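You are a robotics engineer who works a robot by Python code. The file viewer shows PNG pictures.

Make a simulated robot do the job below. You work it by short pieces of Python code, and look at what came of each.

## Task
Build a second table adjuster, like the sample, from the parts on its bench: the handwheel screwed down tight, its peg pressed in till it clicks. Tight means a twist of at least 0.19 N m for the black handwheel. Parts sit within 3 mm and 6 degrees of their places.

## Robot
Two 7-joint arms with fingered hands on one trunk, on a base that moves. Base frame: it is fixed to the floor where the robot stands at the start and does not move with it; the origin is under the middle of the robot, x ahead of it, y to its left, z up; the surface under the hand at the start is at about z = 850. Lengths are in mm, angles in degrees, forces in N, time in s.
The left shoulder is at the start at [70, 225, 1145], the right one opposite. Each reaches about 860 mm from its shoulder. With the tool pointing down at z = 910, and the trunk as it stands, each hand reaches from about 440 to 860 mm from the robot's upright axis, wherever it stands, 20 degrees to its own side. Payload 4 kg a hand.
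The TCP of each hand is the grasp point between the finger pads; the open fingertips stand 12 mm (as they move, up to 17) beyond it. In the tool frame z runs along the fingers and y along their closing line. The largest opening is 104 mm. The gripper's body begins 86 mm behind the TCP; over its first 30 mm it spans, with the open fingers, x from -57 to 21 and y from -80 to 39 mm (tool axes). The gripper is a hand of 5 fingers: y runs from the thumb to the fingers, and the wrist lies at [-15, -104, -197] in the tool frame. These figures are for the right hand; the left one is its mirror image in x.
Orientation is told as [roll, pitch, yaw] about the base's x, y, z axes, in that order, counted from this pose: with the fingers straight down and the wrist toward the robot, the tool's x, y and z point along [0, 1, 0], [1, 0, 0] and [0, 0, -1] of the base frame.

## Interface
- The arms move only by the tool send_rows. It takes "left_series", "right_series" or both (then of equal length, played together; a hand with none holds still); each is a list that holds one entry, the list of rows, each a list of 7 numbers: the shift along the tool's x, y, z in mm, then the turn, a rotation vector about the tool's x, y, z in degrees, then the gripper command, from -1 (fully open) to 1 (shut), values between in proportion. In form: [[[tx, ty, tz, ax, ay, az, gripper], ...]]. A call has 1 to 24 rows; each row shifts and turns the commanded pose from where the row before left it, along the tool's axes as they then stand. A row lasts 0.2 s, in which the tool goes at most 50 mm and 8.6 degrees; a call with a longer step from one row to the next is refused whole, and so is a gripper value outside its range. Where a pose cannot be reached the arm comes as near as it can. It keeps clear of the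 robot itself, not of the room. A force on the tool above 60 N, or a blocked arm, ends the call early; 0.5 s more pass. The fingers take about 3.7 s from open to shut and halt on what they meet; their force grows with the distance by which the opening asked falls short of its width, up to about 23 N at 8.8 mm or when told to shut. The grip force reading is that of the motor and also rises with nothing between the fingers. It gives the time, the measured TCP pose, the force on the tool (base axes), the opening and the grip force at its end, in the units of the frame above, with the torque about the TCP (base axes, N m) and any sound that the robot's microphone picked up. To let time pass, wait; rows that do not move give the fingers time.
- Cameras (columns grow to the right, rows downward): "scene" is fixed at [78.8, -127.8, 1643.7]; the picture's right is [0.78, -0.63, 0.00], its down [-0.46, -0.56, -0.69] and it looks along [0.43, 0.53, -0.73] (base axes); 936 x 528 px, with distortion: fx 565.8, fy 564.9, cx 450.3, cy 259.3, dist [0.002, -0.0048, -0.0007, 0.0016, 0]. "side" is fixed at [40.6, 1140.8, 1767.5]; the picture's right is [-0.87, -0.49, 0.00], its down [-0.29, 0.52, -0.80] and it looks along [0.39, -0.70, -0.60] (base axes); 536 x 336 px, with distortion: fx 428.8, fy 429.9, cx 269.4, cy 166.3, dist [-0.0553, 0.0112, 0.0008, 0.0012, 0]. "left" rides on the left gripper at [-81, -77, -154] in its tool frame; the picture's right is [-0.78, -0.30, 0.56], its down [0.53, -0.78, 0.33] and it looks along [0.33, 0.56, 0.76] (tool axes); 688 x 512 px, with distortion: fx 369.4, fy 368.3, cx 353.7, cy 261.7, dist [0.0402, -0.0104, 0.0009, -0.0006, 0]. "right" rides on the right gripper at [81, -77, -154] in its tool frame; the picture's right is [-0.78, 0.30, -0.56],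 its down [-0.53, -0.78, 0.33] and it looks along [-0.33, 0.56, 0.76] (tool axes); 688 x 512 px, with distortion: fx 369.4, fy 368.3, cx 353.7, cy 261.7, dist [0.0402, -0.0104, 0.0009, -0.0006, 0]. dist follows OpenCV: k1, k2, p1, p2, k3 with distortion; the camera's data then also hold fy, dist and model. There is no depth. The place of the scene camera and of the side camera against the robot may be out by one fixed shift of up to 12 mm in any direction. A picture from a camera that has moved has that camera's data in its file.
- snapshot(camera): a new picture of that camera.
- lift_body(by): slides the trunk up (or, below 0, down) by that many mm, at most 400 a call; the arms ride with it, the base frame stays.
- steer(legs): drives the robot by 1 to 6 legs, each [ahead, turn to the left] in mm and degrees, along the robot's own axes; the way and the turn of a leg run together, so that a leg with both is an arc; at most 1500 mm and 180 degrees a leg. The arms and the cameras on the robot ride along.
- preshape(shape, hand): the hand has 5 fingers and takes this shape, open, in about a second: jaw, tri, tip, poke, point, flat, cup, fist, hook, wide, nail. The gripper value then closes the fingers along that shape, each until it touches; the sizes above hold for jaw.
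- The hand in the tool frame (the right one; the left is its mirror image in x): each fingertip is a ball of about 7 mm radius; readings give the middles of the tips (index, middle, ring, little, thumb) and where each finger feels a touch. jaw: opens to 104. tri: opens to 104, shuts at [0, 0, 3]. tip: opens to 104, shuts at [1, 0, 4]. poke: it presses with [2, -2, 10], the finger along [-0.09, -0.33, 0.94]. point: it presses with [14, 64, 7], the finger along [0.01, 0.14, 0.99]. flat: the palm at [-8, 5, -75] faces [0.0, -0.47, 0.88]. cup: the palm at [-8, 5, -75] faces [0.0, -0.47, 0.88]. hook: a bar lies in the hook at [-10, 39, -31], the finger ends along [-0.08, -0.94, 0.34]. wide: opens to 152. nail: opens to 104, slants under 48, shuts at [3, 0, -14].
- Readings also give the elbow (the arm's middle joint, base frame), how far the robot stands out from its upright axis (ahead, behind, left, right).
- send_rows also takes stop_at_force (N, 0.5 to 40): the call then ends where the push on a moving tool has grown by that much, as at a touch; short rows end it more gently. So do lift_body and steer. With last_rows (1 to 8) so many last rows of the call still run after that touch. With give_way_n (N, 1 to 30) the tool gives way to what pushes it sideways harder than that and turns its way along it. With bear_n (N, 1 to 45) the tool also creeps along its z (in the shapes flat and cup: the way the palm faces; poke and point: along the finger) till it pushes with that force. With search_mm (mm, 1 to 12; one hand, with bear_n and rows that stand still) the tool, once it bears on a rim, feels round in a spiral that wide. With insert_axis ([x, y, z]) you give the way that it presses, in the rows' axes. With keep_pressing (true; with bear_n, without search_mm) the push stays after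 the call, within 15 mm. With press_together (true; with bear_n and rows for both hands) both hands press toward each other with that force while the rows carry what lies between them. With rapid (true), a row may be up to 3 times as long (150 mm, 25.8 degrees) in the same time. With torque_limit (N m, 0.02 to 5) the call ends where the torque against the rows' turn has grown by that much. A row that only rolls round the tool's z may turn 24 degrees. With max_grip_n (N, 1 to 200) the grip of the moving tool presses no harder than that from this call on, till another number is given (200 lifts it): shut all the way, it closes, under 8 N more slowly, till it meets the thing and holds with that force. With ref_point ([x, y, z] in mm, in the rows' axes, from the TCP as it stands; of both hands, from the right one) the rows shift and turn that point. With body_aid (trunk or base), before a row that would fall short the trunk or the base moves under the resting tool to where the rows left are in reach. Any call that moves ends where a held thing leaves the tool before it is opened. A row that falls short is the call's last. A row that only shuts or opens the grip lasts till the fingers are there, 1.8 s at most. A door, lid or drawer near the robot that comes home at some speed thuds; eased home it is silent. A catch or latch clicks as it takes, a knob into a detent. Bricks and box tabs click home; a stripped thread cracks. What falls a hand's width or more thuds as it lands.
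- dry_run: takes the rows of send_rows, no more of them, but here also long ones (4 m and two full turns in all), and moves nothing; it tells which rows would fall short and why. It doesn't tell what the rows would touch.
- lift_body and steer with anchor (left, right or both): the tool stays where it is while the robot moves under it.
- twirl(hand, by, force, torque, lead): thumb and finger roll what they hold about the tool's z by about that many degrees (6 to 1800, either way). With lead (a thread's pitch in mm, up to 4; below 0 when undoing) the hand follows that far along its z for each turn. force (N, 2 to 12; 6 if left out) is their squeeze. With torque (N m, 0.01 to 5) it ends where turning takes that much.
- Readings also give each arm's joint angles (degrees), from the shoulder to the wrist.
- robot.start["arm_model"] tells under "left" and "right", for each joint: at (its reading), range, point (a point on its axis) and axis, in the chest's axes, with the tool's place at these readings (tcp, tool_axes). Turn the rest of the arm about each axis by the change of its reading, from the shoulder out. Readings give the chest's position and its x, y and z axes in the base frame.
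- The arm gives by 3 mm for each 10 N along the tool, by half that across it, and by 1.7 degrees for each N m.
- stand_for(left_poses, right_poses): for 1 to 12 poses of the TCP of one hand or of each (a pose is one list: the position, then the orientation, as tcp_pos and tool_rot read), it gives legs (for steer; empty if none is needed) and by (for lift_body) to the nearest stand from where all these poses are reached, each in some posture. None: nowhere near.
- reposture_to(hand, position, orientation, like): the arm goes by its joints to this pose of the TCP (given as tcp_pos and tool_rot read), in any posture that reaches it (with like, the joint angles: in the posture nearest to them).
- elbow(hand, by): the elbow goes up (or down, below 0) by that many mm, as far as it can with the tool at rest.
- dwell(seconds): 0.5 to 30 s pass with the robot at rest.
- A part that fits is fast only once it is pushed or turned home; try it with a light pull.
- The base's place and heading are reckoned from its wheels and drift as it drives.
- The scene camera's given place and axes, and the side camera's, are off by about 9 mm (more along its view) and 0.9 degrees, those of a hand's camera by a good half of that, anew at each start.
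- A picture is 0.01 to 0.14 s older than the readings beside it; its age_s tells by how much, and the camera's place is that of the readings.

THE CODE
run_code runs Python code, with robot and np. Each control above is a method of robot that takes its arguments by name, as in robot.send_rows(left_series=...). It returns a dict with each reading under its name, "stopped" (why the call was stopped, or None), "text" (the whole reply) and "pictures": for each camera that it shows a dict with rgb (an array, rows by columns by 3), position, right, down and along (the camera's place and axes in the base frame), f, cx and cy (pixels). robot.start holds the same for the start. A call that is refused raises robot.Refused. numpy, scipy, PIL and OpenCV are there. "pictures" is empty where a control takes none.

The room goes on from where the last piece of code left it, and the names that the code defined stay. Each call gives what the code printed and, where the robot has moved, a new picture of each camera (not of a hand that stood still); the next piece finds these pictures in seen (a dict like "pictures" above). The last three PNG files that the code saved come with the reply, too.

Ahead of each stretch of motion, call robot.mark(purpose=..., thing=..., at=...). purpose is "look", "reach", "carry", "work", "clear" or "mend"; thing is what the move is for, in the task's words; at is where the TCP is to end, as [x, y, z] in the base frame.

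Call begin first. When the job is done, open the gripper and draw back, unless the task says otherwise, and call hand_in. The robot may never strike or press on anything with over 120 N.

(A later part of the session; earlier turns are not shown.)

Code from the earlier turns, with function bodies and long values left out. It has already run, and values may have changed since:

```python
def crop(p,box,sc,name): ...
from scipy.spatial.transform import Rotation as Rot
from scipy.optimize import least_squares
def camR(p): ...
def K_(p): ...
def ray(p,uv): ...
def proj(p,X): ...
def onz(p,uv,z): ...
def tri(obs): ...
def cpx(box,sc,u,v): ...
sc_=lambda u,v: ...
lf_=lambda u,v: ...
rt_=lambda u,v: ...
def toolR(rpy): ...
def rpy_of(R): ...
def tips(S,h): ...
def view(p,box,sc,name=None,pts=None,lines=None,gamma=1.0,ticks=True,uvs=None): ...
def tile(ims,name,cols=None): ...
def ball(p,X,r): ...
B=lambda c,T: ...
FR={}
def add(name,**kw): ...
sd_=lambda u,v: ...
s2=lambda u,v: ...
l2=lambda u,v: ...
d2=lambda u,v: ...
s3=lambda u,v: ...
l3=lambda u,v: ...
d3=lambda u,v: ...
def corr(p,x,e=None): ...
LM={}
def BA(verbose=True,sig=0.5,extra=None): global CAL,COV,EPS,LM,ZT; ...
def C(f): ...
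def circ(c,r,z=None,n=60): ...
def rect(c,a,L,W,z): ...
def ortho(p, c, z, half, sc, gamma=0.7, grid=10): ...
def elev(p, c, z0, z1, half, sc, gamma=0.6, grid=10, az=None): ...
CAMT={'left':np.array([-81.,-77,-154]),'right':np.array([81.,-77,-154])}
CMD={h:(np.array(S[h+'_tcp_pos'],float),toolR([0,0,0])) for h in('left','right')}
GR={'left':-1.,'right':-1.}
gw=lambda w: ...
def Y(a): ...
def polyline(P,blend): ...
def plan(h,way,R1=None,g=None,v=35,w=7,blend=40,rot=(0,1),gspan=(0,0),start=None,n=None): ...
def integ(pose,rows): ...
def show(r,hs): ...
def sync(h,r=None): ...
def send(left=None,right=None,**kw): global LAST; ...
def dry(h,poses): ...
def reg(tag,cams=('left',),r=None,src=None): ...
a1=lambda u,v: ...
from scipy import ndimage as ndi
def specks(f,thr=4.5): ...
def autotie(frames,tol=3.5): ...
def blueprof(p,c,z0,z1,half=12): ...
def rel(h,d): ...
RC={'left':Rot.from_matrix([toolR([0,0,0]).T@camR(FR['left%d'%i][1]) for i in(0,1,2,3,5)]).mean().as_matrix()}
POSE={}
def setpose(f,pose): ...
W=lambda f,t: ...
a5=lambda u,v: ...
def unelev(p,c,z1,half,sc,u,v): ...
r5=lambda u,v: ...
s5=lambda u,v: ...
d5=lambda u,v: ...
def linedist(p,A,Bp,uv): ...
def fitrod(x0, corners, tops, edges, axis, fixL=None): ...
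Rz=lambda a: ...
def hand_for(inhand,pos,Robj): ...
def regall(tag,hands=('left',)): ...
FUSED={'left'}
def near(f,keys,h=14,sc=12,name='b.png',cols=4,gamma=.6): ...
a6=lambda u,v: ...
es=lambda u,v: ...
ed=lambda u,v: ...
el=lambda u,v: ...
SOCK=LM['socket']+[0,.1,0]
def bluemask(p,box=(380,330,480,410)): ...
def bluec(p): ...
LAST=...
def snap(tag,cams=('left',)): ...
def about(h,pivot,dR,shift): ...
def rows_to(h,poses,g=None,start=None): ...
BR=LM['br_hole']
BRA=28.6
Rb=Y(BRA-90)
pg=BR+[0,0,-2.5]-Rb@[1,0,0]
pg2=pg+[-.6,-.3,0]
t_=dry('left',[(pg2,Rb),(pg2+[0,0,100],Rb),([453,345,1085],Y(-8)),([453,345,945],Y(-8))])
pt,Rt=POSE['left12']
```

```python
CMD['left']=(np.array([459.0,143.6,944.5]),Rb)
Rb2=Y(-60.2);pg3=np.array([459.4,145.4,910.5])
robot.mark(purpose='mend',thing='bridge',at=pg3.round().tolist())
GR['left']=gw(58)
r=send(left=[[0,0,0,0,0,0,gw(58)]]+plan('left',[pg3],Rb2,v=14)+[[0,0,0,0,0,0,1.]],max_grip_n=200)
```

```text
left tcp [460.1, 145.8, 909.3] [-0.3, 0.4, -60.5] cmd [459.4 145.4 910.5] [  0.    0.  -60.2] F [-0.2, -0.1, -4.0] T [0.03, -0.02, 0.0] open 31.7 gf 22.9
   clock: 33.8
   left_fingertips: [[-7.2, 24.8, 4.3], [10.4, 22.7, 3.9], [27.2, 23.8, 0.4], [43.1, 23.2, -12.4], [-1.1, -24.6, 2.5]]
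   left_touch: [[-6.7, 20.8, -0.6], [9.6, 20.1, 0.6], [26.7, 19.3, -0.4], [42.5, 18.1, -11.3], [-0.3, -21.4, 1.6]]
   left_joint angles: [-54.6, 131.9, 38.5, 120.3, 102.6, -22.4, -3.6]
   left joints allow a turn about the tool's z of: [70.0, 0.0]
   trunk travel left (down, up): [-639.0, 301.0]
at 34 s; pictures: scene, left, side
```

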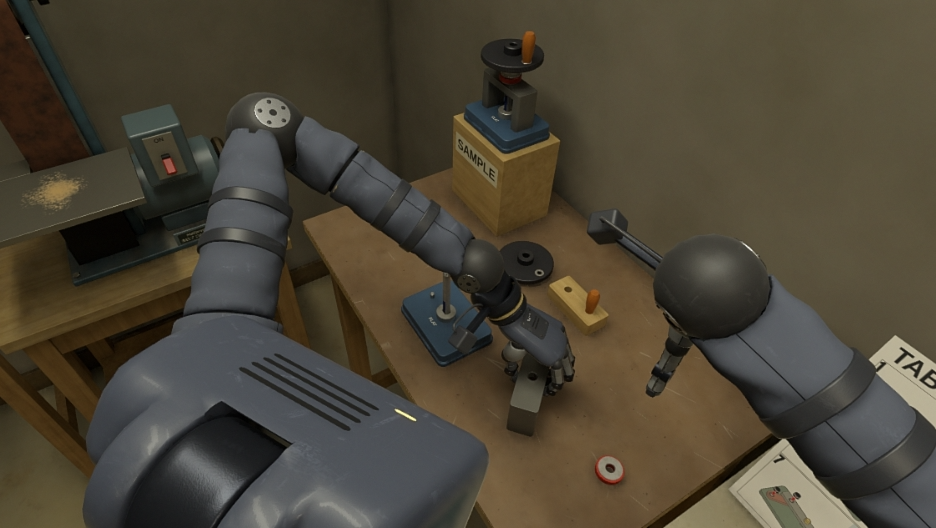

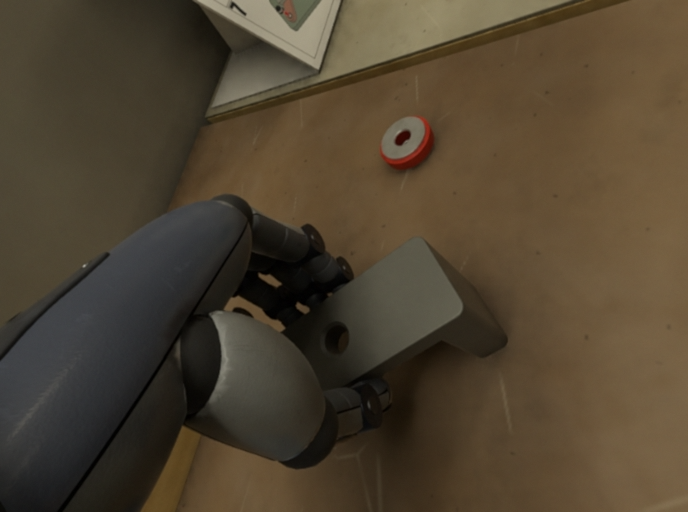

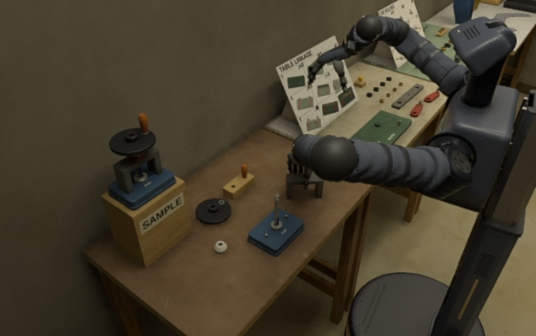

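```python
regall('14')
robot.mark(purpose='carry',thing='bridge',at=[453,344,940])
r=send(left=plan('left',[rel('left',[0,0,12])],v=4)+[[0,0,0,0,0,0,1.]]*2)
snap('15')
tile([view(C(f),(270,220,530,450),3,gamma=.6) for f in('left14','left15')],'a.png')
```

```text
left14 cam in tool [ -80.35  -77.56 -152.64] tcp from cam [460.11 146.9  909.85] cmd [459.4 145.4 910.5]
left tcp [457.4, 145.2, 923.6] [-0.3, 0.1, -60.4] cmd [459.4 145.4 922.5] [  0.    0.  -60.2] F [0.6, 0.2, -11.3] T [0.06, 0.09, 0.01] open 26.9 gf 23.4
   clock: 36.0
   left_mean force: [0.12, -0.18, -11.66]
   left_fingertips: [[-5.8, 19.3, 2.7], [11.7, 18.1, 2.0], [26.8, 23.0, 0.2], [42.0, 24.2, -12.0], [0.1, -21.0, 3.1]]
   left_touch: [[-7.7, 25.1, -10.3], [11.7, 23.3, -8.0], [28.3, 22.1, -6.3], [41.1, 19.1, -10.4], [1.0, -16.1, 1.2]]
   left_joint angles: [-52.9, 131.1, 39.4, 121.0, 104.2, -24.2, -4.1]
   left joints allow a turn about the tool's z of: [70.0, 0.0]
   trunk travel left (down, up): [-639.0, 301.0]
at 36 s; pictures: scene, left, side, a.png
```

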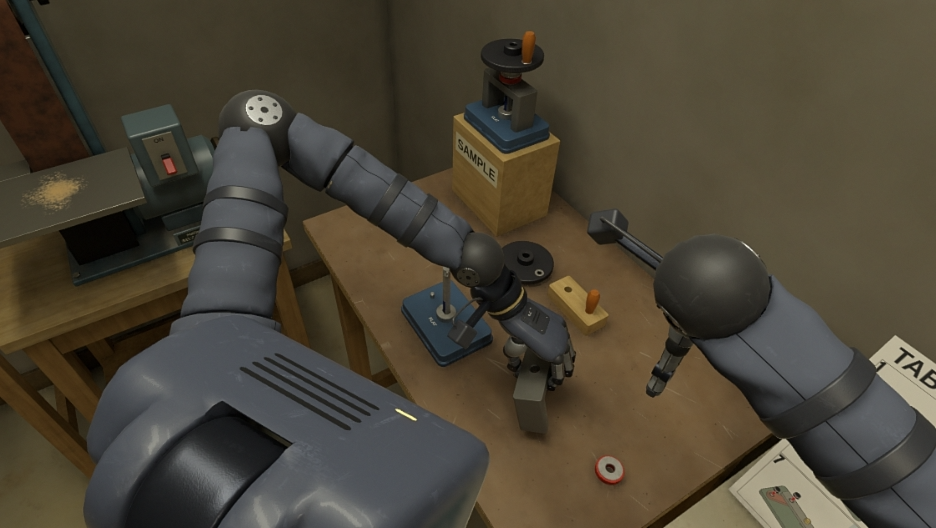

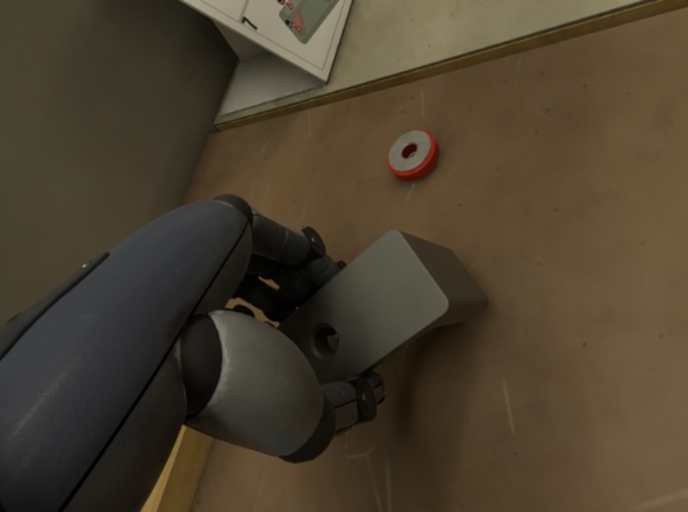

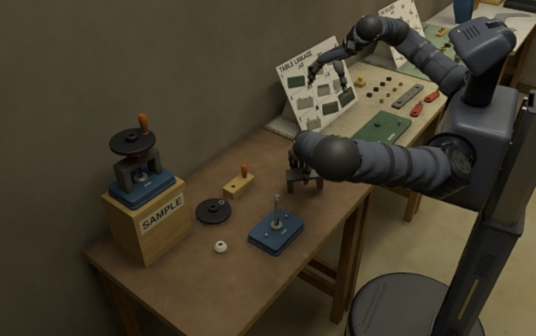

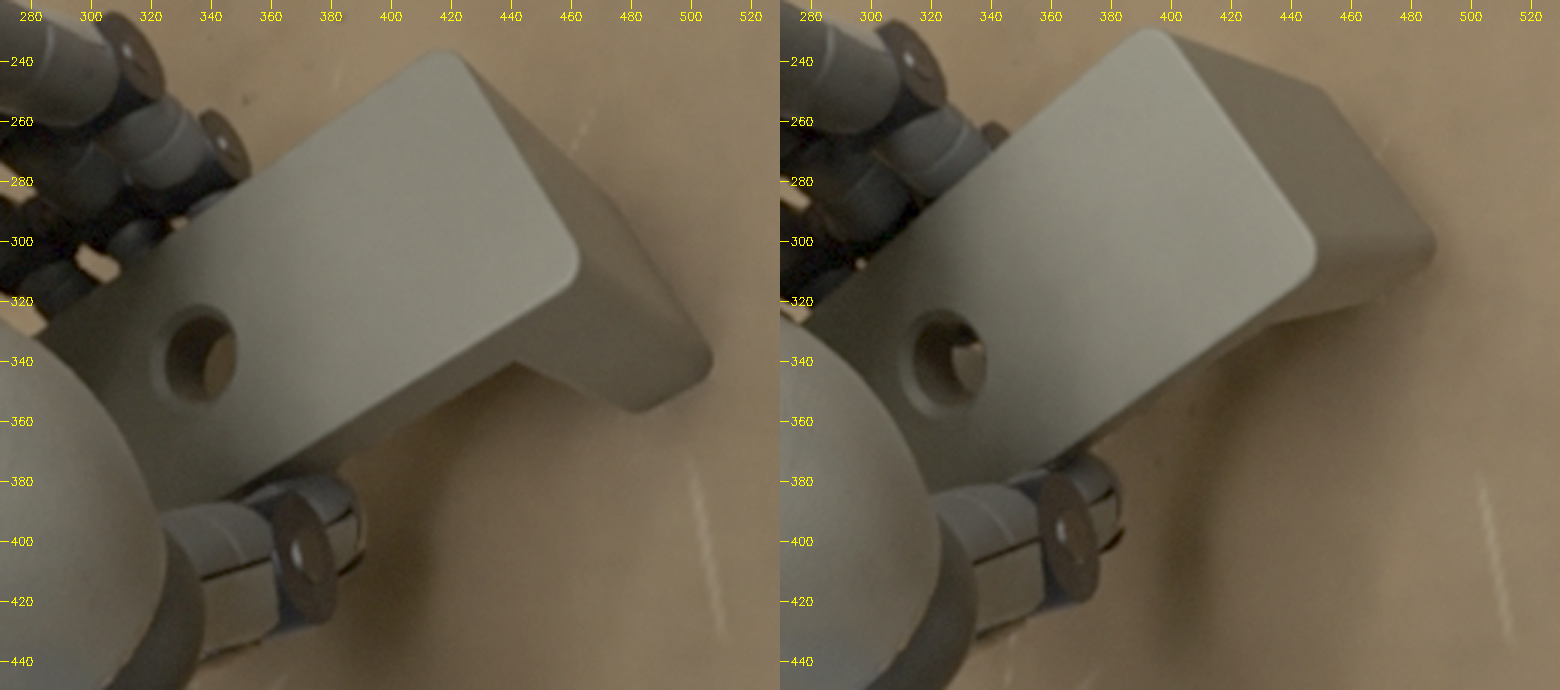

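```python
regall('15')
def seg(a,b,n=14):
    a=np.array(a,float);b=np.array(b,float);t=np.linspace(0,1,n)[:,None];P=a+(b-a)*t;return P,np.tile((b-a)/np.linalg.norm(b-a),(n,1))
def arc(r,z,a0=0,a1=360,n=30,c=(0,0)):
    t=np.radians(np.linspace(a0,a1,n));return np.c_[c[0]+r*np.cos(t),c[1]+r*np.sin(t),np.full(n,z)],np.c_[-np.sin(t),np.cos(t),np.zeros(n)]
def edgefit(pose,views,rng=(5,3,2,2),prior=None,name='a.png',sc=None,free=None,pad=25):
    # views: list of (pic, [edges])
    p0,Ra=pose;x=np.zeros(6);free=list(range(6)) if free is None else free
    tf=lambda x:(p0+x[:3],Rot.from_rotvec(np.radians(x[3:])).as_matrix()@Ra)
    V=[(p,np.vstack([e[0] for e in E]),np.vstack([e[1] for e in E]),ndi.gaussian_filter(np.sqrt(p['rgb'].astype(float)),(.6,.6,0))) for p,E in views]
    for rg in rng:
        c,R=tf(x);M=[]
        for p,P,T,im in V:
            uv=proj(p,c+P@R.T);t=proj(p,c+(P+.5*T)@R.T)-uv;t/=np.linalg.norm(t,axis=1)[:,None];n=np.c_[-t[:,1],t[:,0]]
            s=np.arange(-rg-.5,rg+.51,.1);pr=0
            for k in(-1,0,1):
                Q=uv[:,None]+s[None,:,None]*n[:,None]+k*t[:,None]
                pr=pr+np.stack([ndi.map_coordinates(im[...,ch],[Q[...,1],Q[...,0]],order=3,mode='nearest') for ch in range(3)],-1)/3
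            g=np.linalg.norm(pr[:,10:]-pr[:,:-10],axis=2);ss=s[5:-5];i=g.argmax(1);gm=g.max(1)
            ok=(i>0)&(i<len(ss)-1)&(gm>.12);M.append((uv+ss[i][:,None]*n,n,ok*np.minimum(1,gm/.4)))
        def res(y):
            z=x.copy();z[free]=y;c,R=tf(z)
            o=[((proj(v[0],c+v[1]@R.T)-m[0])*m[1]).sum(1)*m[2]/.35 for v,m in zip(V,M)]
            return np.concatenate(o+[z/np.array(prior if prior is not None else [20,20,20,20,20,20.])])
        so=least_squares(res,x[free],loss='cauchy');x[free]=so.x
    c,R=tf(x);print('pos',c,'rot',Rot.from_matrix(R).as_euler('xyz',degrees=True),'up',R[:,2].round(3).tolist(),'sd',np.sqrt(np.diag(np.linalg.inv(so.jac.T@so.jac))),'med',np.median(np.abs(so.fun)))
    ims=[]
    for (p,E),m in zip(views,M):
        lo=m[0].min(0)-pad;hi=m[0].max(0)+pad;s_=sc or min(760/(hi[0]-lo[0]),760/(hi[1]-lo[1]))
        ims.append(view(p,(*lo,*hi),s_,lines=[c+e[0]@R.T for e in E],uvs=m[0][m[2]>0],gamma=.6))
    if name: tile(ims,name,2 if len(ims)>1 else 1)
    return c,R
BL,BW,BH=58,20,71.6
EL=[seg([-52,20,0],[5,20,0],20),seg([-52,-20,0],[15,-20,0],20),seg([-58,-15,0],[-58,15,0]),seg([-58,-15,-BH],[-58,15,-BH]),seg([-56.8,-18.8,-5],[-56.8,-18.8,-66])]
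ES=[seg([-52,20,0],[20,20,0],20),seg([-52,-20,0],[-15,-20,0],12),seg([-58,-15,0],[-58,15,0]),seg([-58,-15,-BH],[-58,15,-BH]),seg([-55,-20,-5],[-55,-20,-66]),seg([-55,20,-5],[-55,20,-66])]
EL[4]=seg([-55,-20,-5],[-55,-20,-66])
B11=edgefit((BR+[-.5,0,.3],Rz(28.6)),[(C('left11'),EL[:4]),(C('scene11'),ES)],rng=(3,2,2),name='b.png')
g0=(np.array([460.5,148,940]),Rz(33)@Rot.from_euler('x',-16,degrees=True).as_matrix())
B15=edgefit(g0,[(C('left15'),EL[:4]),(C('scene15'),ES)],rng=(9,6,4,3,2))
```

```text
left15 cam in tool [ -82.55  -76.84 -152.54] tcp from cam [455.85 144.59 924.05] cmd [459.4 145.4 922.5]
pos [460.48 145.61 923.51] rot [-3.05  0.2  28.48] up [-0.022, 0.049, 0.999] sd [0.08 0.08 0.23 0.25 0.14 0.11] med 0.5565575569218939
pos [462.16 148.91 940.61] rot [-18.37   5.73  32.95] up [-0.092, 0.316, 0.944] sd [0.1  0.1  0.2  0.33 0.22 0.11] med 0.6472927585918162
at 36 s; pictures: b.png, a.png
```

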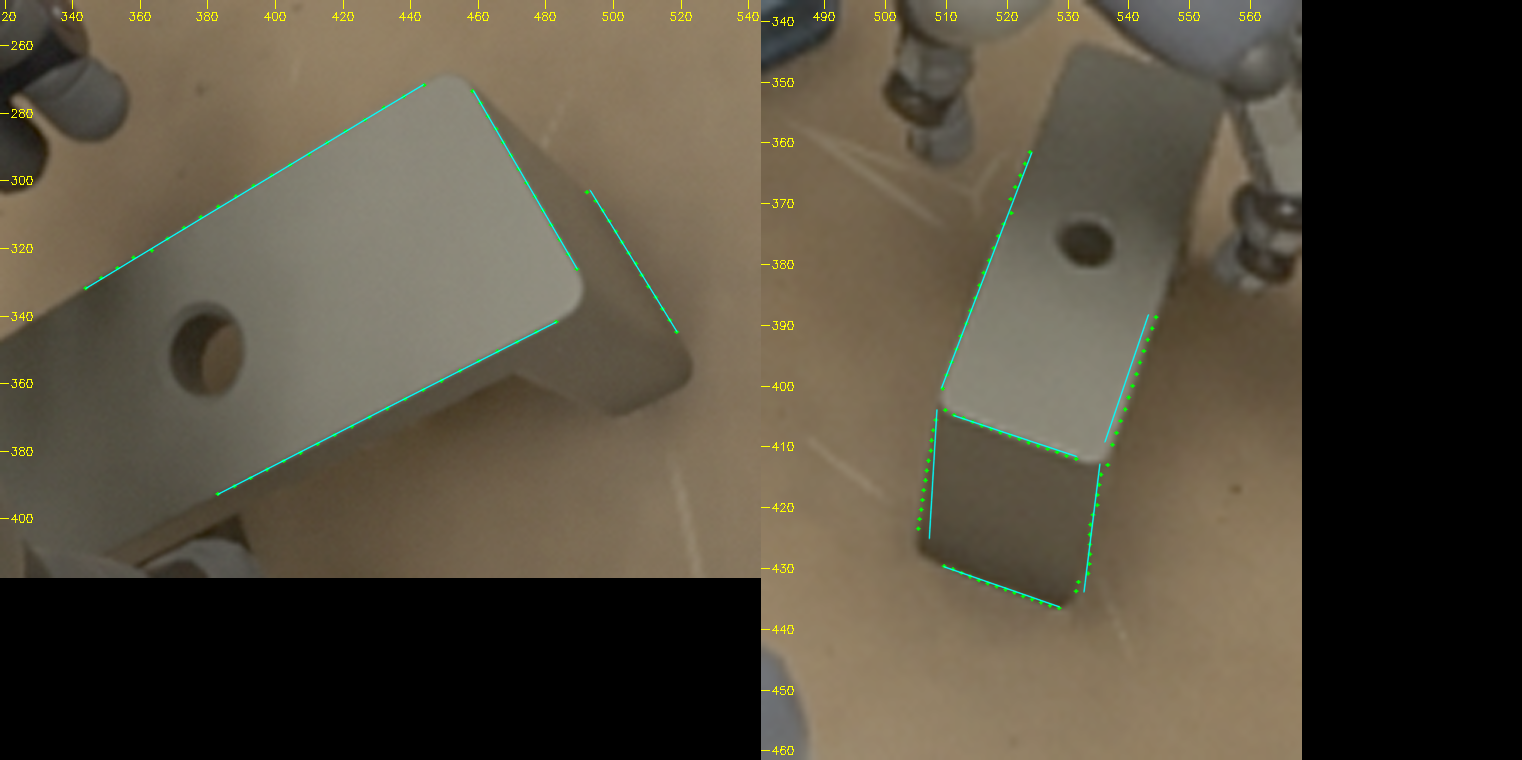

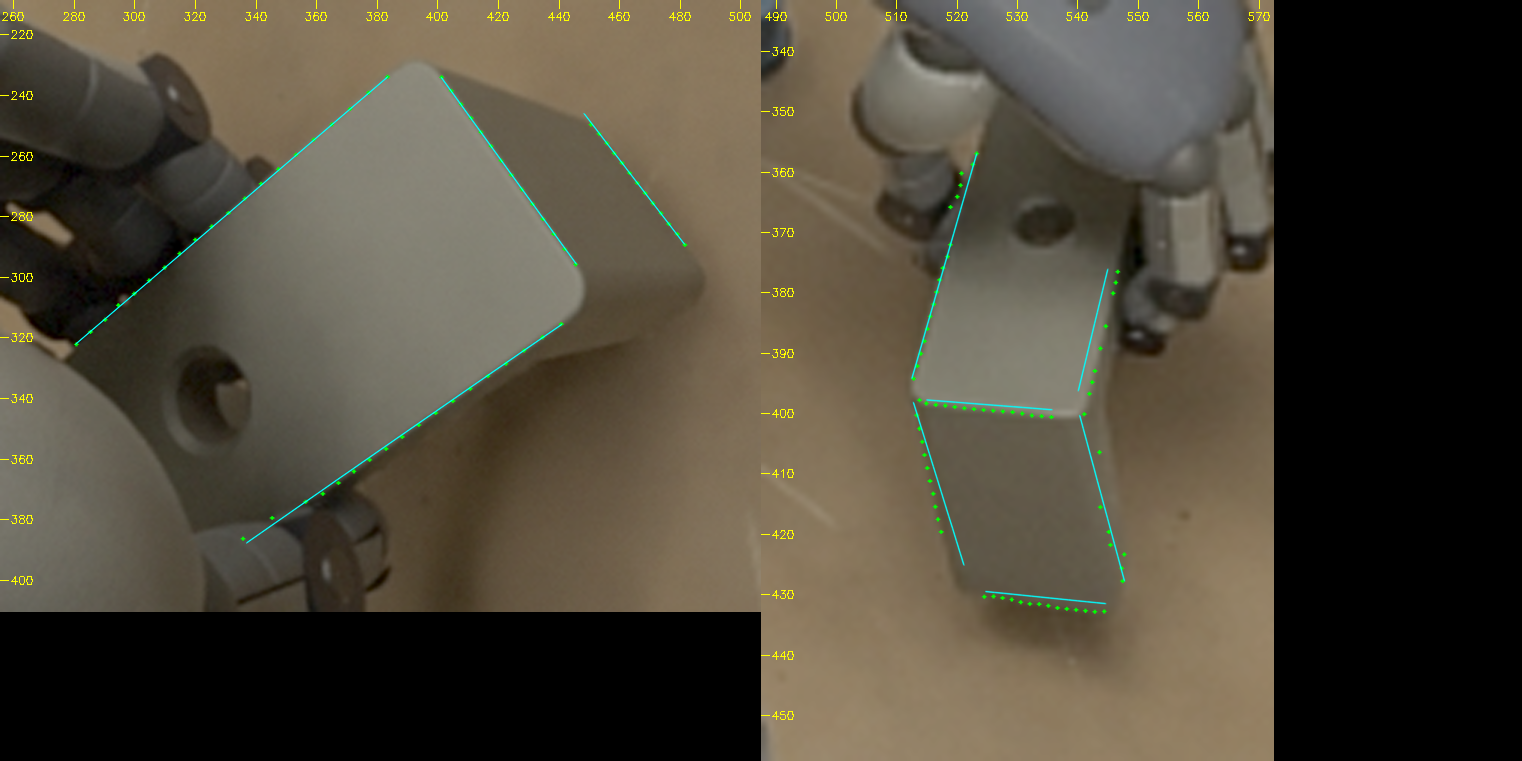

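```python
def bedges(w=20.8,l=58.3):
    EL=[seg([-52,w,0],[-12,w,0],20),seg([-52,-w,0],[10,-w,0],20),seg([-l,-15,0],[-l,15,0]),seg([-l,-15,-BH],[-l,15,-BH])]
    ES=[seg([-52,w,0],[-15,w,0],14),seg([-52,-w,0],[-25,-w,0],10),seg([-l,-15,0],[-l,15,0]),seg([-l,-15,-BH],[-l,15,-BH]),seg([-55,w,-5],[-55,w,-66])]
    return EL,ES
EL,ES=bedges()
B11=edgefit((BR+[-.5,0,.3],Rz(28.6)),[(C('left11'),EL),(C('scene11'),ES)],rng=(3,2,2),name=None)
setpose('left15',(np.array([457.2,145,923.5]),toolR([-.3,.1,-60.4])))
B15=edgefit(B15,[(C('left15'),EL),(C('scene15'),ES)],rng=(4,3,2),name=None)
def inhand(f,B): pt,Rt=POSE[f];return Rt.T@(B[0]-pt),Rt.T@B[1]
IH=inhand('left15',B15);print(IH[0])
ph,Rh=hand_for(IH,[461,152,922.3+5],Rz(33));print(ph,rpy_of(Rh))
t_=dry('left',[(ph,Rh),(ph-[0,0,10],Rh),([460,151,902],Y(-57))]);print(t_)
if t_.startswith('every'):
    robot.mark(purpose='mend',thing='bridge',at=(ph-[0,0,5]).round().tolist())
    r=send(left=plan('left',[ph],Rh,v=5,w=4))
    if not r['stopped']: r=send(left=rows_to('left',[(ph-[0,0,1.5*k],Rh) for k in range(1,8)]),stop_at_force=9)
```

```text
pos [461.25 145.29 922.18] rot [ 0.29  0.24 28.8 ] up [0.006, -0.002, 1.0] sd [0.09 0.09 0.21 0.22 0.13 0.13] med 0.2868680946302533
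pos [461.56 147.66 938.7 ] rot [-16.18   6.35  33.11] up [-0.063, 0.291, 0.954] sd [0.11 0.11 0.22 0.18 0.12 0.12] med 0.5154830609596815
[  5.03  -0.19 -15.23]
[455.69 153.94 912.29] [  5.03  16.64 -60.63]
every row is in reach
left fingertips at the last pose, as now bent (base frame): [[465.0, 131.0, 900.0], [479.0, 142.0, 901.0], [495.0, 146.0, 903.0], [508.0, 154.0, 915.0], [449.0, 169.0, 900.0]]
left tcp [454.8, 154.2, 911.2] [4.8, 16.9, -60.6] cmd [455.69 153.94 912.29] [  5.03  16.64 -60.63] F [-0.4, -0.4, -11.5] T [0.02, 0.06, -0.03] open 26.8 gf 22.7
   clock: 37.7
   left_fingertips: [[-5.8, 19.3, 2.7], [11.7, 18.1, 2.0], [27.7, 21.9, -0.5], [41.8, 22.5, -11.6], [-1.5, -20.5, 3.1]]
   left_touch: [[-7.9, 25.0, -10.4], -, [27.6, 22.1, -7.6], [42.1, 19.2, -10.7], [-0.4, -15.7, 0.7]]
   left_joint angles: [-52.5, 142.8, 40.6, 118.2, 100.2, -36.8, 5.0]
   left joints allow a turn about the tool's z of: [50.0, -60.0]
   trunk travel left (down, up): [-639.0, 301.0]
left tcp [455.2, 153.7, 905.6] [5.0, 16.7, -60.6] cmd [455.69 153.94 901.79] [  5.03  16.64 -60.63] F [1.5, 0.6, -3.4] T [0.08, 0.06, -0.04] open 26.2 gf 22.3
   clock: 39.4
   left_fingertips: [[-5.8, 19.3, 2.7], [10.8, 15.6, 1.6], [27.6, 20.7, -0.2], [41.7, 23.1, -13.1], [0.3, -20.2, 1.9]]
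   left_touch: [[-8.5, 25.0, -11.9], -, [27.8, 21.8, -8.0], [41.8, 18.4, -10.9], [-0.1, -15.6, 1.2]]
   left_joint angles: [-55.2, 141.4, 42.8, 118.1, 97.0, -38.3, 6.5]
   left joints allow a turn about the tool's z of: [50.0, -50.0]
   trunk travel left (down, up): [-639.0, 301.0]
at 39 s; pictures: scene, left, side
```

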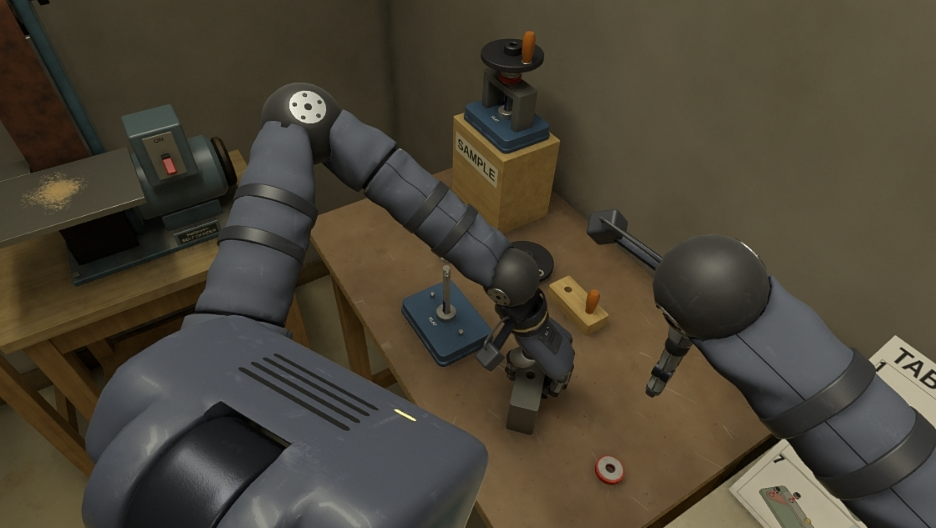

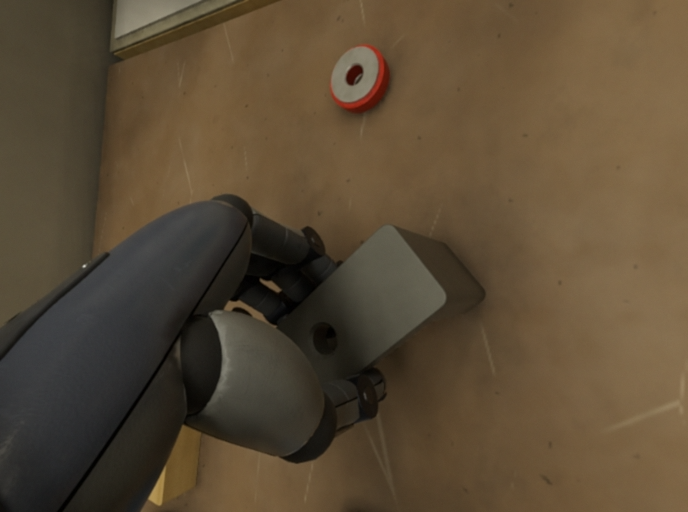

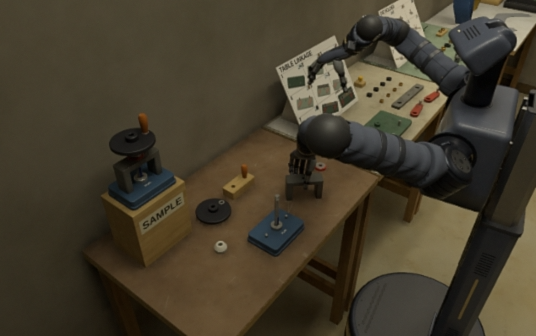

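```python
def measured(h,p,r=None):
    r=r or LAST;R=toolR(r[h+'_tool_rot']);pos,Rc=p.get('raw',(p['position'],camR(p)))
    R2=Rc@RC[h].T;Rm=Rot.from_matrix([R,R2]).mean().as_matrix()
    return (np.array(r[h+'_tcp_pos'])+pos-Rm@CAMT[h])/2,Rm
regall('16');setpose('left16',measured('left',FR['left16'][1]))
B16=edgefit((np.array([461,151,922.3]),Rz(33)),[(C('left16'),EL),(C('scene16'),ES)],rng=(7,4,3,2))
```

```text
left16 cam in tool [ -81.03  -76.77 -151.97] tcp from cam [455.   153.82 905.51] cmd [455.69 153.94 901.79]
pos [460.11 151.2  921.88] rot [-0.28  0.3  35.34] up [0.001, 0.007, 1.0] sd [0.1  0.07 0.23 0.17 0.12 0.12] med 0.2894187805363815
at 39 s; pictures: a.png
```

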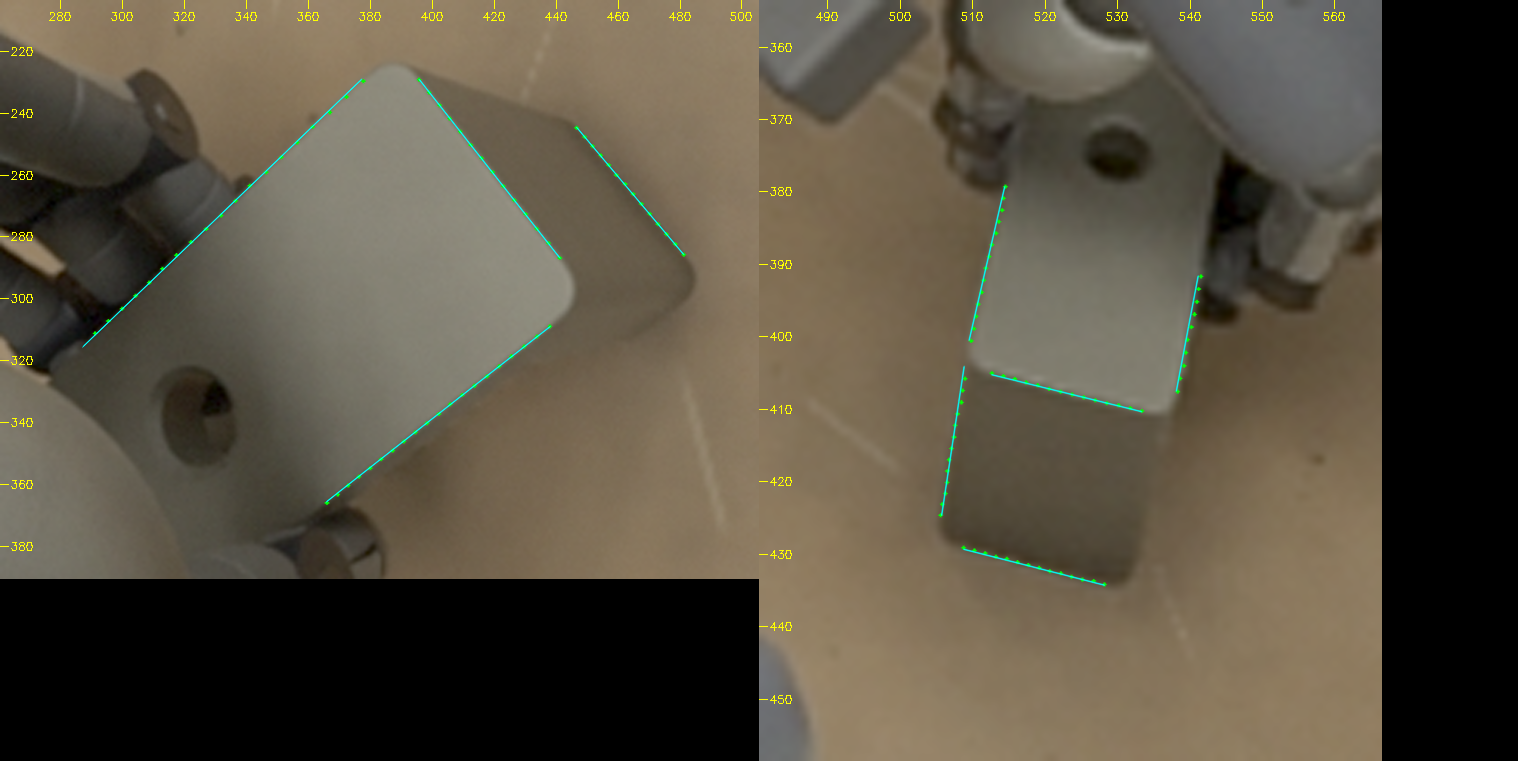

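```python
Rb3=Y(35.3-90-1.5);pg4=B16[0]-Rb3@[1.5,0.5,-20.5];print(pg4)
GR['left']=gw(56)
r=send(left=[[0,0,0,0,0,0,gw(56)]]+plan('left',[pg4],Rb3,v=5,w=6)+[[0,0,0,0,0,0,1.]])
```

```text
[458.59 150.78 901.38]
left tcp [457.3, 151.0, 900.3] [-0.1, 0.0, -56.2] cmd [458.59 150.78 901.38] [  0.    0.  -56.2] F [-0.2, -0.2, -2.2] T [0.08, -0.03, -0.01] open 23.9 gf 23.3
   clock: 45.1
   left_fingertips: [[-5.4, 18.7, 3.1], [11.2, 11.8, 2.5], [27.4, 19.6, -1.1], [42.9, 25.9, -11.6], [-1.0, -18.0, 2.0]]
   left_touch: [[-6.9, 23.2, -8.3], [11.5, 22.5, -8.6], [27.9, 21.2, -9.2], [43.3, 21.1, -11.5], [-0.1, -19.0, -9.2]]
   left_joint angles: [-55.5, 130.9, 37.6, 122.1, 89.7, -21.2, 10.6]
   left joints allow a turn about the tool's z of: [0.0, 0.0]
   trunk travel left (down, up): [-639.0, 301.0]
at 45 s; pictures: scene, left, side
```

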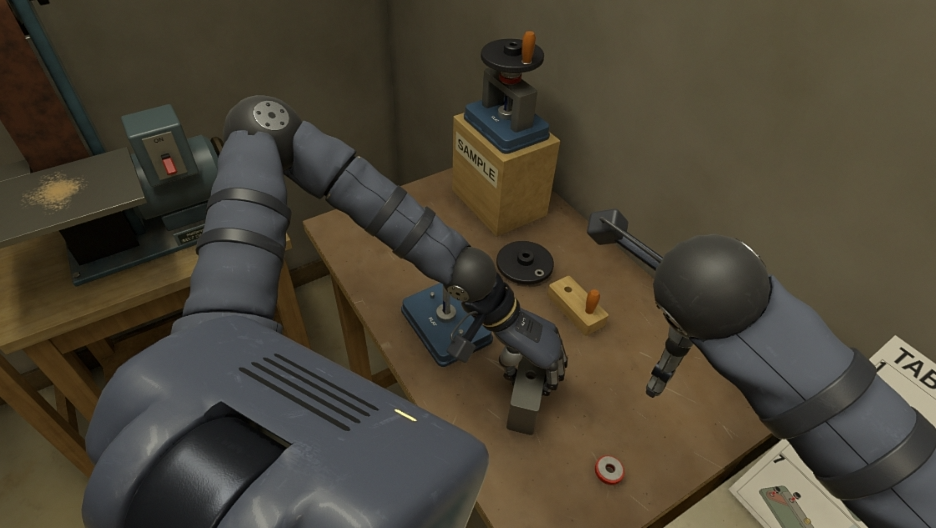

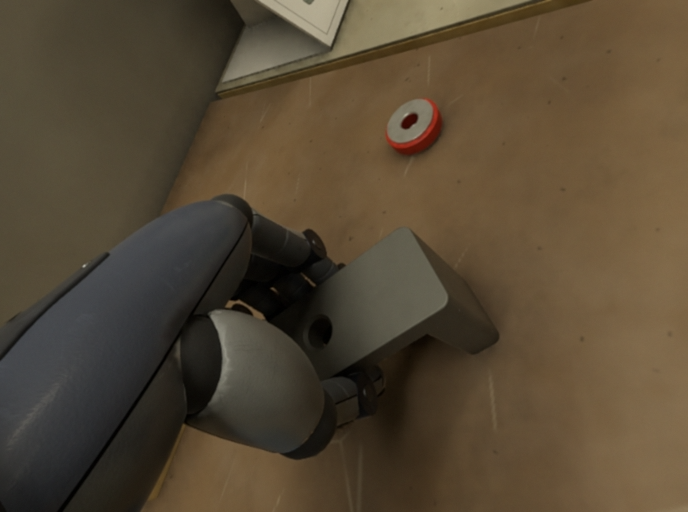

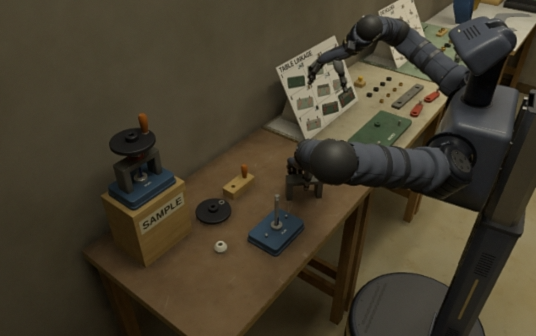

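```python
robot.mark(purpose='carry',thing='bridge',at=[453,344,931])
r=send(left=plan('left',[rel('left',[0,0,14])],v=4)+[[0,0,0,0,0,0,1.]]*2)
def look(tag,hands=('left',),fixed=('scene','side')):
    snap(tag,tuple(hands)+tuple(fixed))
    for h in hands:
        if h in FUSED:
            m=measured(h,FR[h+tag][1]);setpose(h+tag,m);print(h,'measured',m[0],rpy_of(m[1]))
look('18')
B18=edgefit((B16[0]+[0,0,14],Rz(35)),[(C('left18'),EL),(C('scene18'),ES)],rng=(7,4,3,2));IH=inhand('left18',B18);print(IH)
```

```text
left tcp [458.4, 150.6, 916.6] [-0.1, -0.1, -56.2] cmd [458.59 150.78 915.38] [  0.    0.  -56.2] F [0.0, 0.2, -11.6] T [0.03, 0.02, -0.02] open 23.0 gf 23.5
   clock: 47.1
   left_mean force: [-0.15, 0.16, -11.25]
   left_fingertips: [[-5.4, 18.7, 3.1], [10.1, 13.1, 3.4], [27.1, 20.2, 0.2], [41.5, 25.5, -12.6], [-1.0, -18.0, 2.0]]
   left_touch: [[-7.1, 22.6, -8.8], [10.1, 21.4, -9.3], [27.9, 21.6, -9.0], [41.5, 21.5, -12.2], [0.3, -19.3, -9.5]]
   left_joint angles: [-53.5, 130.0, 38.7, 122.4, 94.1, -23.4, 7.5]
   left joints allow a turn about the tool's z of: [0.0, 0.0]
   trunk travel left (down, up): [-639.0, 301.0]
left measured [458.42 151.03 916.18] [ -0.08  -0.13 -56.24]
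pos [461.65 151.25 937.45] rot [-0.76  0.76 36.07] up [0.003, 0.018, 1.0] sd [0.1  0.09 0.17 0.15 0.11 0.13] med 0.287558222102077
(array([  2.77,   1.66, -21.27]), array([[ 1.  , -0.04,  0.01],
       [-0.04, -1.  , -0.01],
       [ 0.01,  0.01, -1.  ]]))
at 47 s; pictures: scene, left, side, a.png
```

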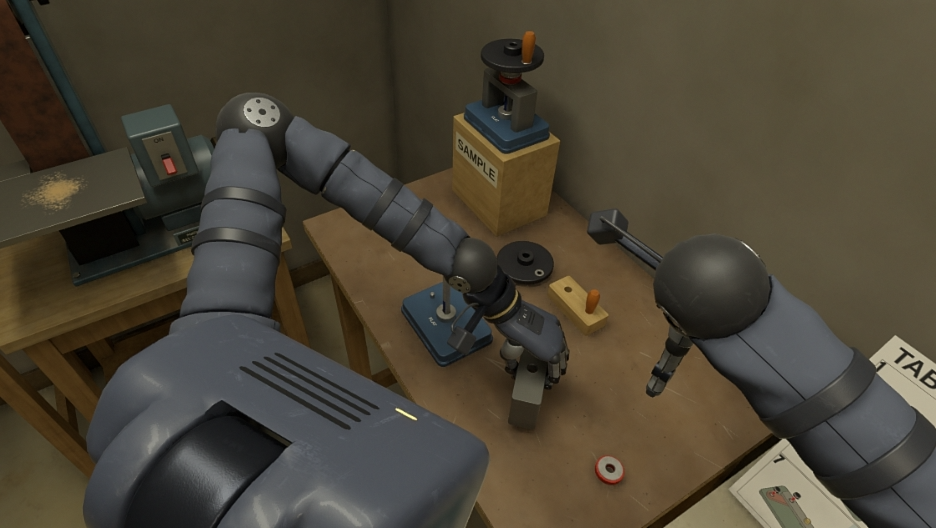

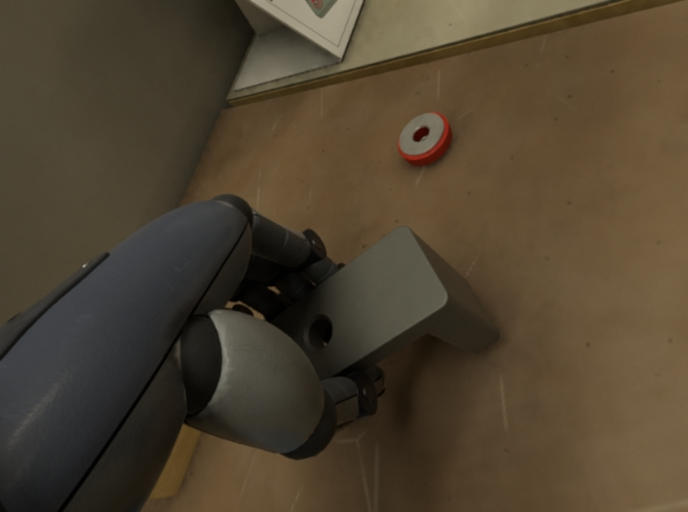

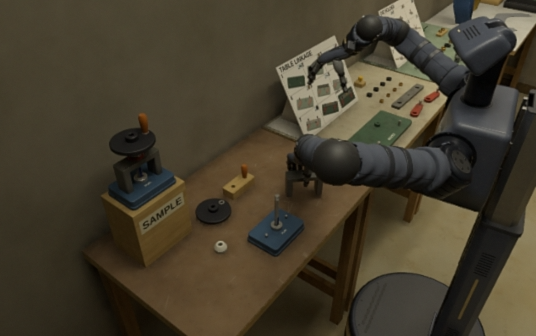

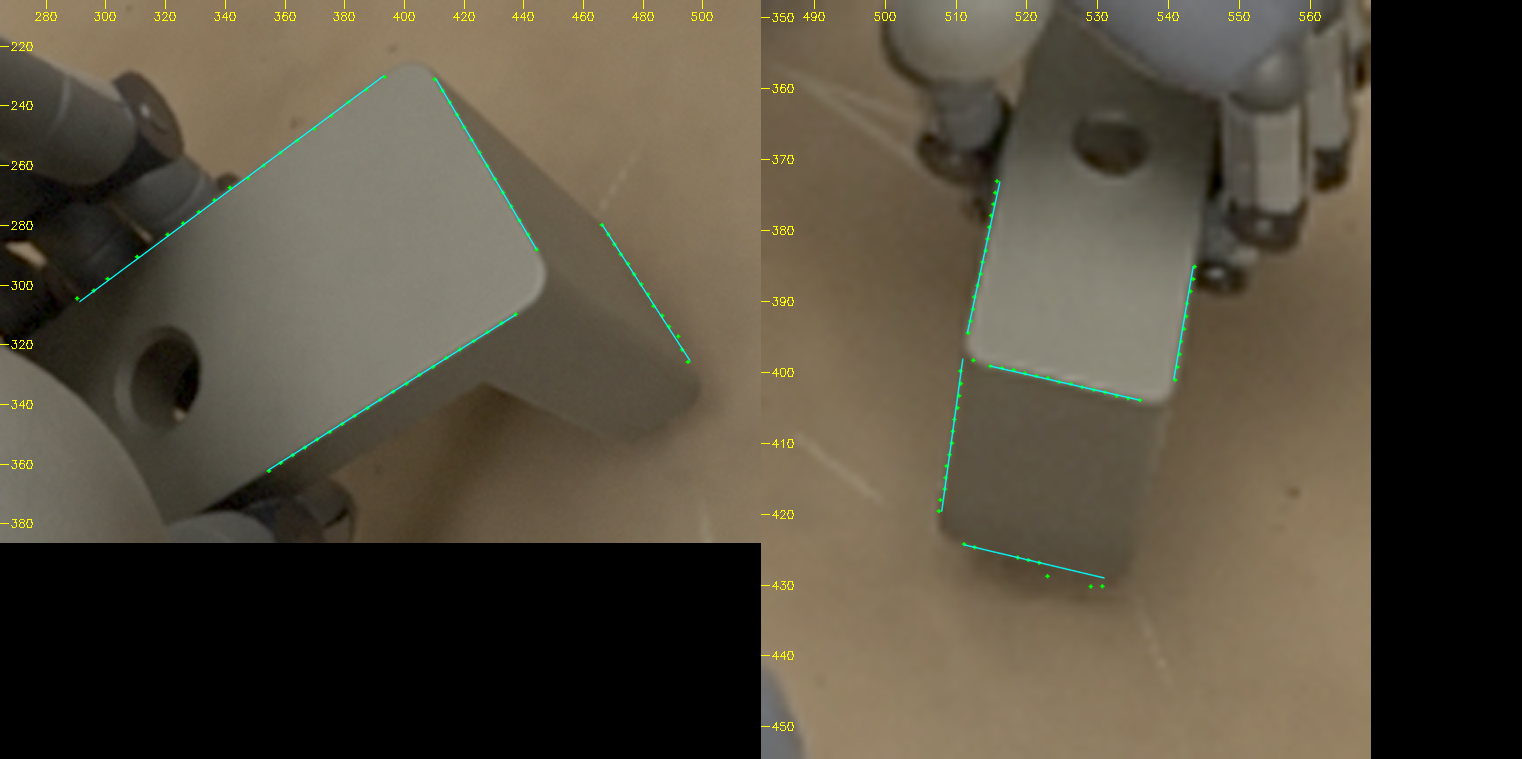

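```python
d=LM['dowL']-LM['dowR'];DA=np.degrees(np.arctan2(d[1],d[0]));print(DA)
SPT=np.array([453.7,344.5,998.5])
ph,Rh=hand_for(IH,SPT+[0,0,36],Rz(DA));print(ph,rpy_of(Rh))
top=ph[2]+56
rows=plan('left',[[458,175,top],[ph[0],ph[1],top],ph],Rh,v=24,w=4.5,blend=[90,14],rot=(.12,.75))
print(len(rows));t_=robot.dry_run(left_series=[rows[:24]])['text'];print(t_)
if t_.startswith('every'):
    r=send(left=rows);look('19')
    pt,Rt=POSE['left19']
    B19=edgefit((pt+Rt@IH[0],Rt@IH[1]),[(C('left19'),EL)],rng=(4,3,2),prior=[.7,.7,.7,1,1,1]);print(inhand('left19',B19)[0])
    tile([elev(C(f),SOCK,865,1075,70,4.5,.6) for f in('scene19','side19')],'c.png')
```

```text
81.99500734182823
[ 451.37  342.35 1013.22] [  0.64   0.65 -10.32]
19
every row is in reach
left fingertips at the last pose, as now bent (base frame): [[468.0, 333.0, 1011.0], [465.0, 350.0, 1011.0], [475.0, 365.0, 1014.0], [484.0, 379.0, 1026.0], [432.0, 345.0, 1012.0]]
left tcp [450.6, 340.9, 1015.6] [0.6, 0.6, -10.3] cmd [ 451.37  342.35 1013.22] [  0.64   0.65 -10.32] F [-0.5, 0.5, -11.7] T [-0.01, 0.03, -0.02] open 22.8 gf 23.2
   clock: 51.5
   left_fingertips: [[-7.5, 18.6, 3.3], [11.4, 13.2, 2.7], [27.2, 18.2, 0.5], [41.5, 25.5, -12.6], [0.1, -19.3, 2.0]]
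   left_touch: [[-8.0, 22.9, -9.1], [11.7, 22.7, -9.3], [28.3, 21.8, -8.4], [42.1, 22.5, -12.0], [-0.1, -18.0, -8.9]]
   left_joint angles: [-10.5, 97.9, 20.3, 126.4, 82.7, -61.8, 32.7]
   left joints allow a turn about the tool's z of: [200.0, -150.0]
   trunk travel left (down, up): [-639.0, 301.0]
left measured [ 450.93  341.98 1015.23] [  0.6   0.6 -10.3]
pos [ 453.25  344.17 1036.62] rot [-0.79  0.06 81.38] up [-0.014, 0.003, 1.0] sd [0.33 0.07 0.59 0.12 0.49 0.12] med 0.2579640098461883
[  2.8    1.67 -21.38]
at 52 s; pictures: scene, left, side, a.png, c.png
```

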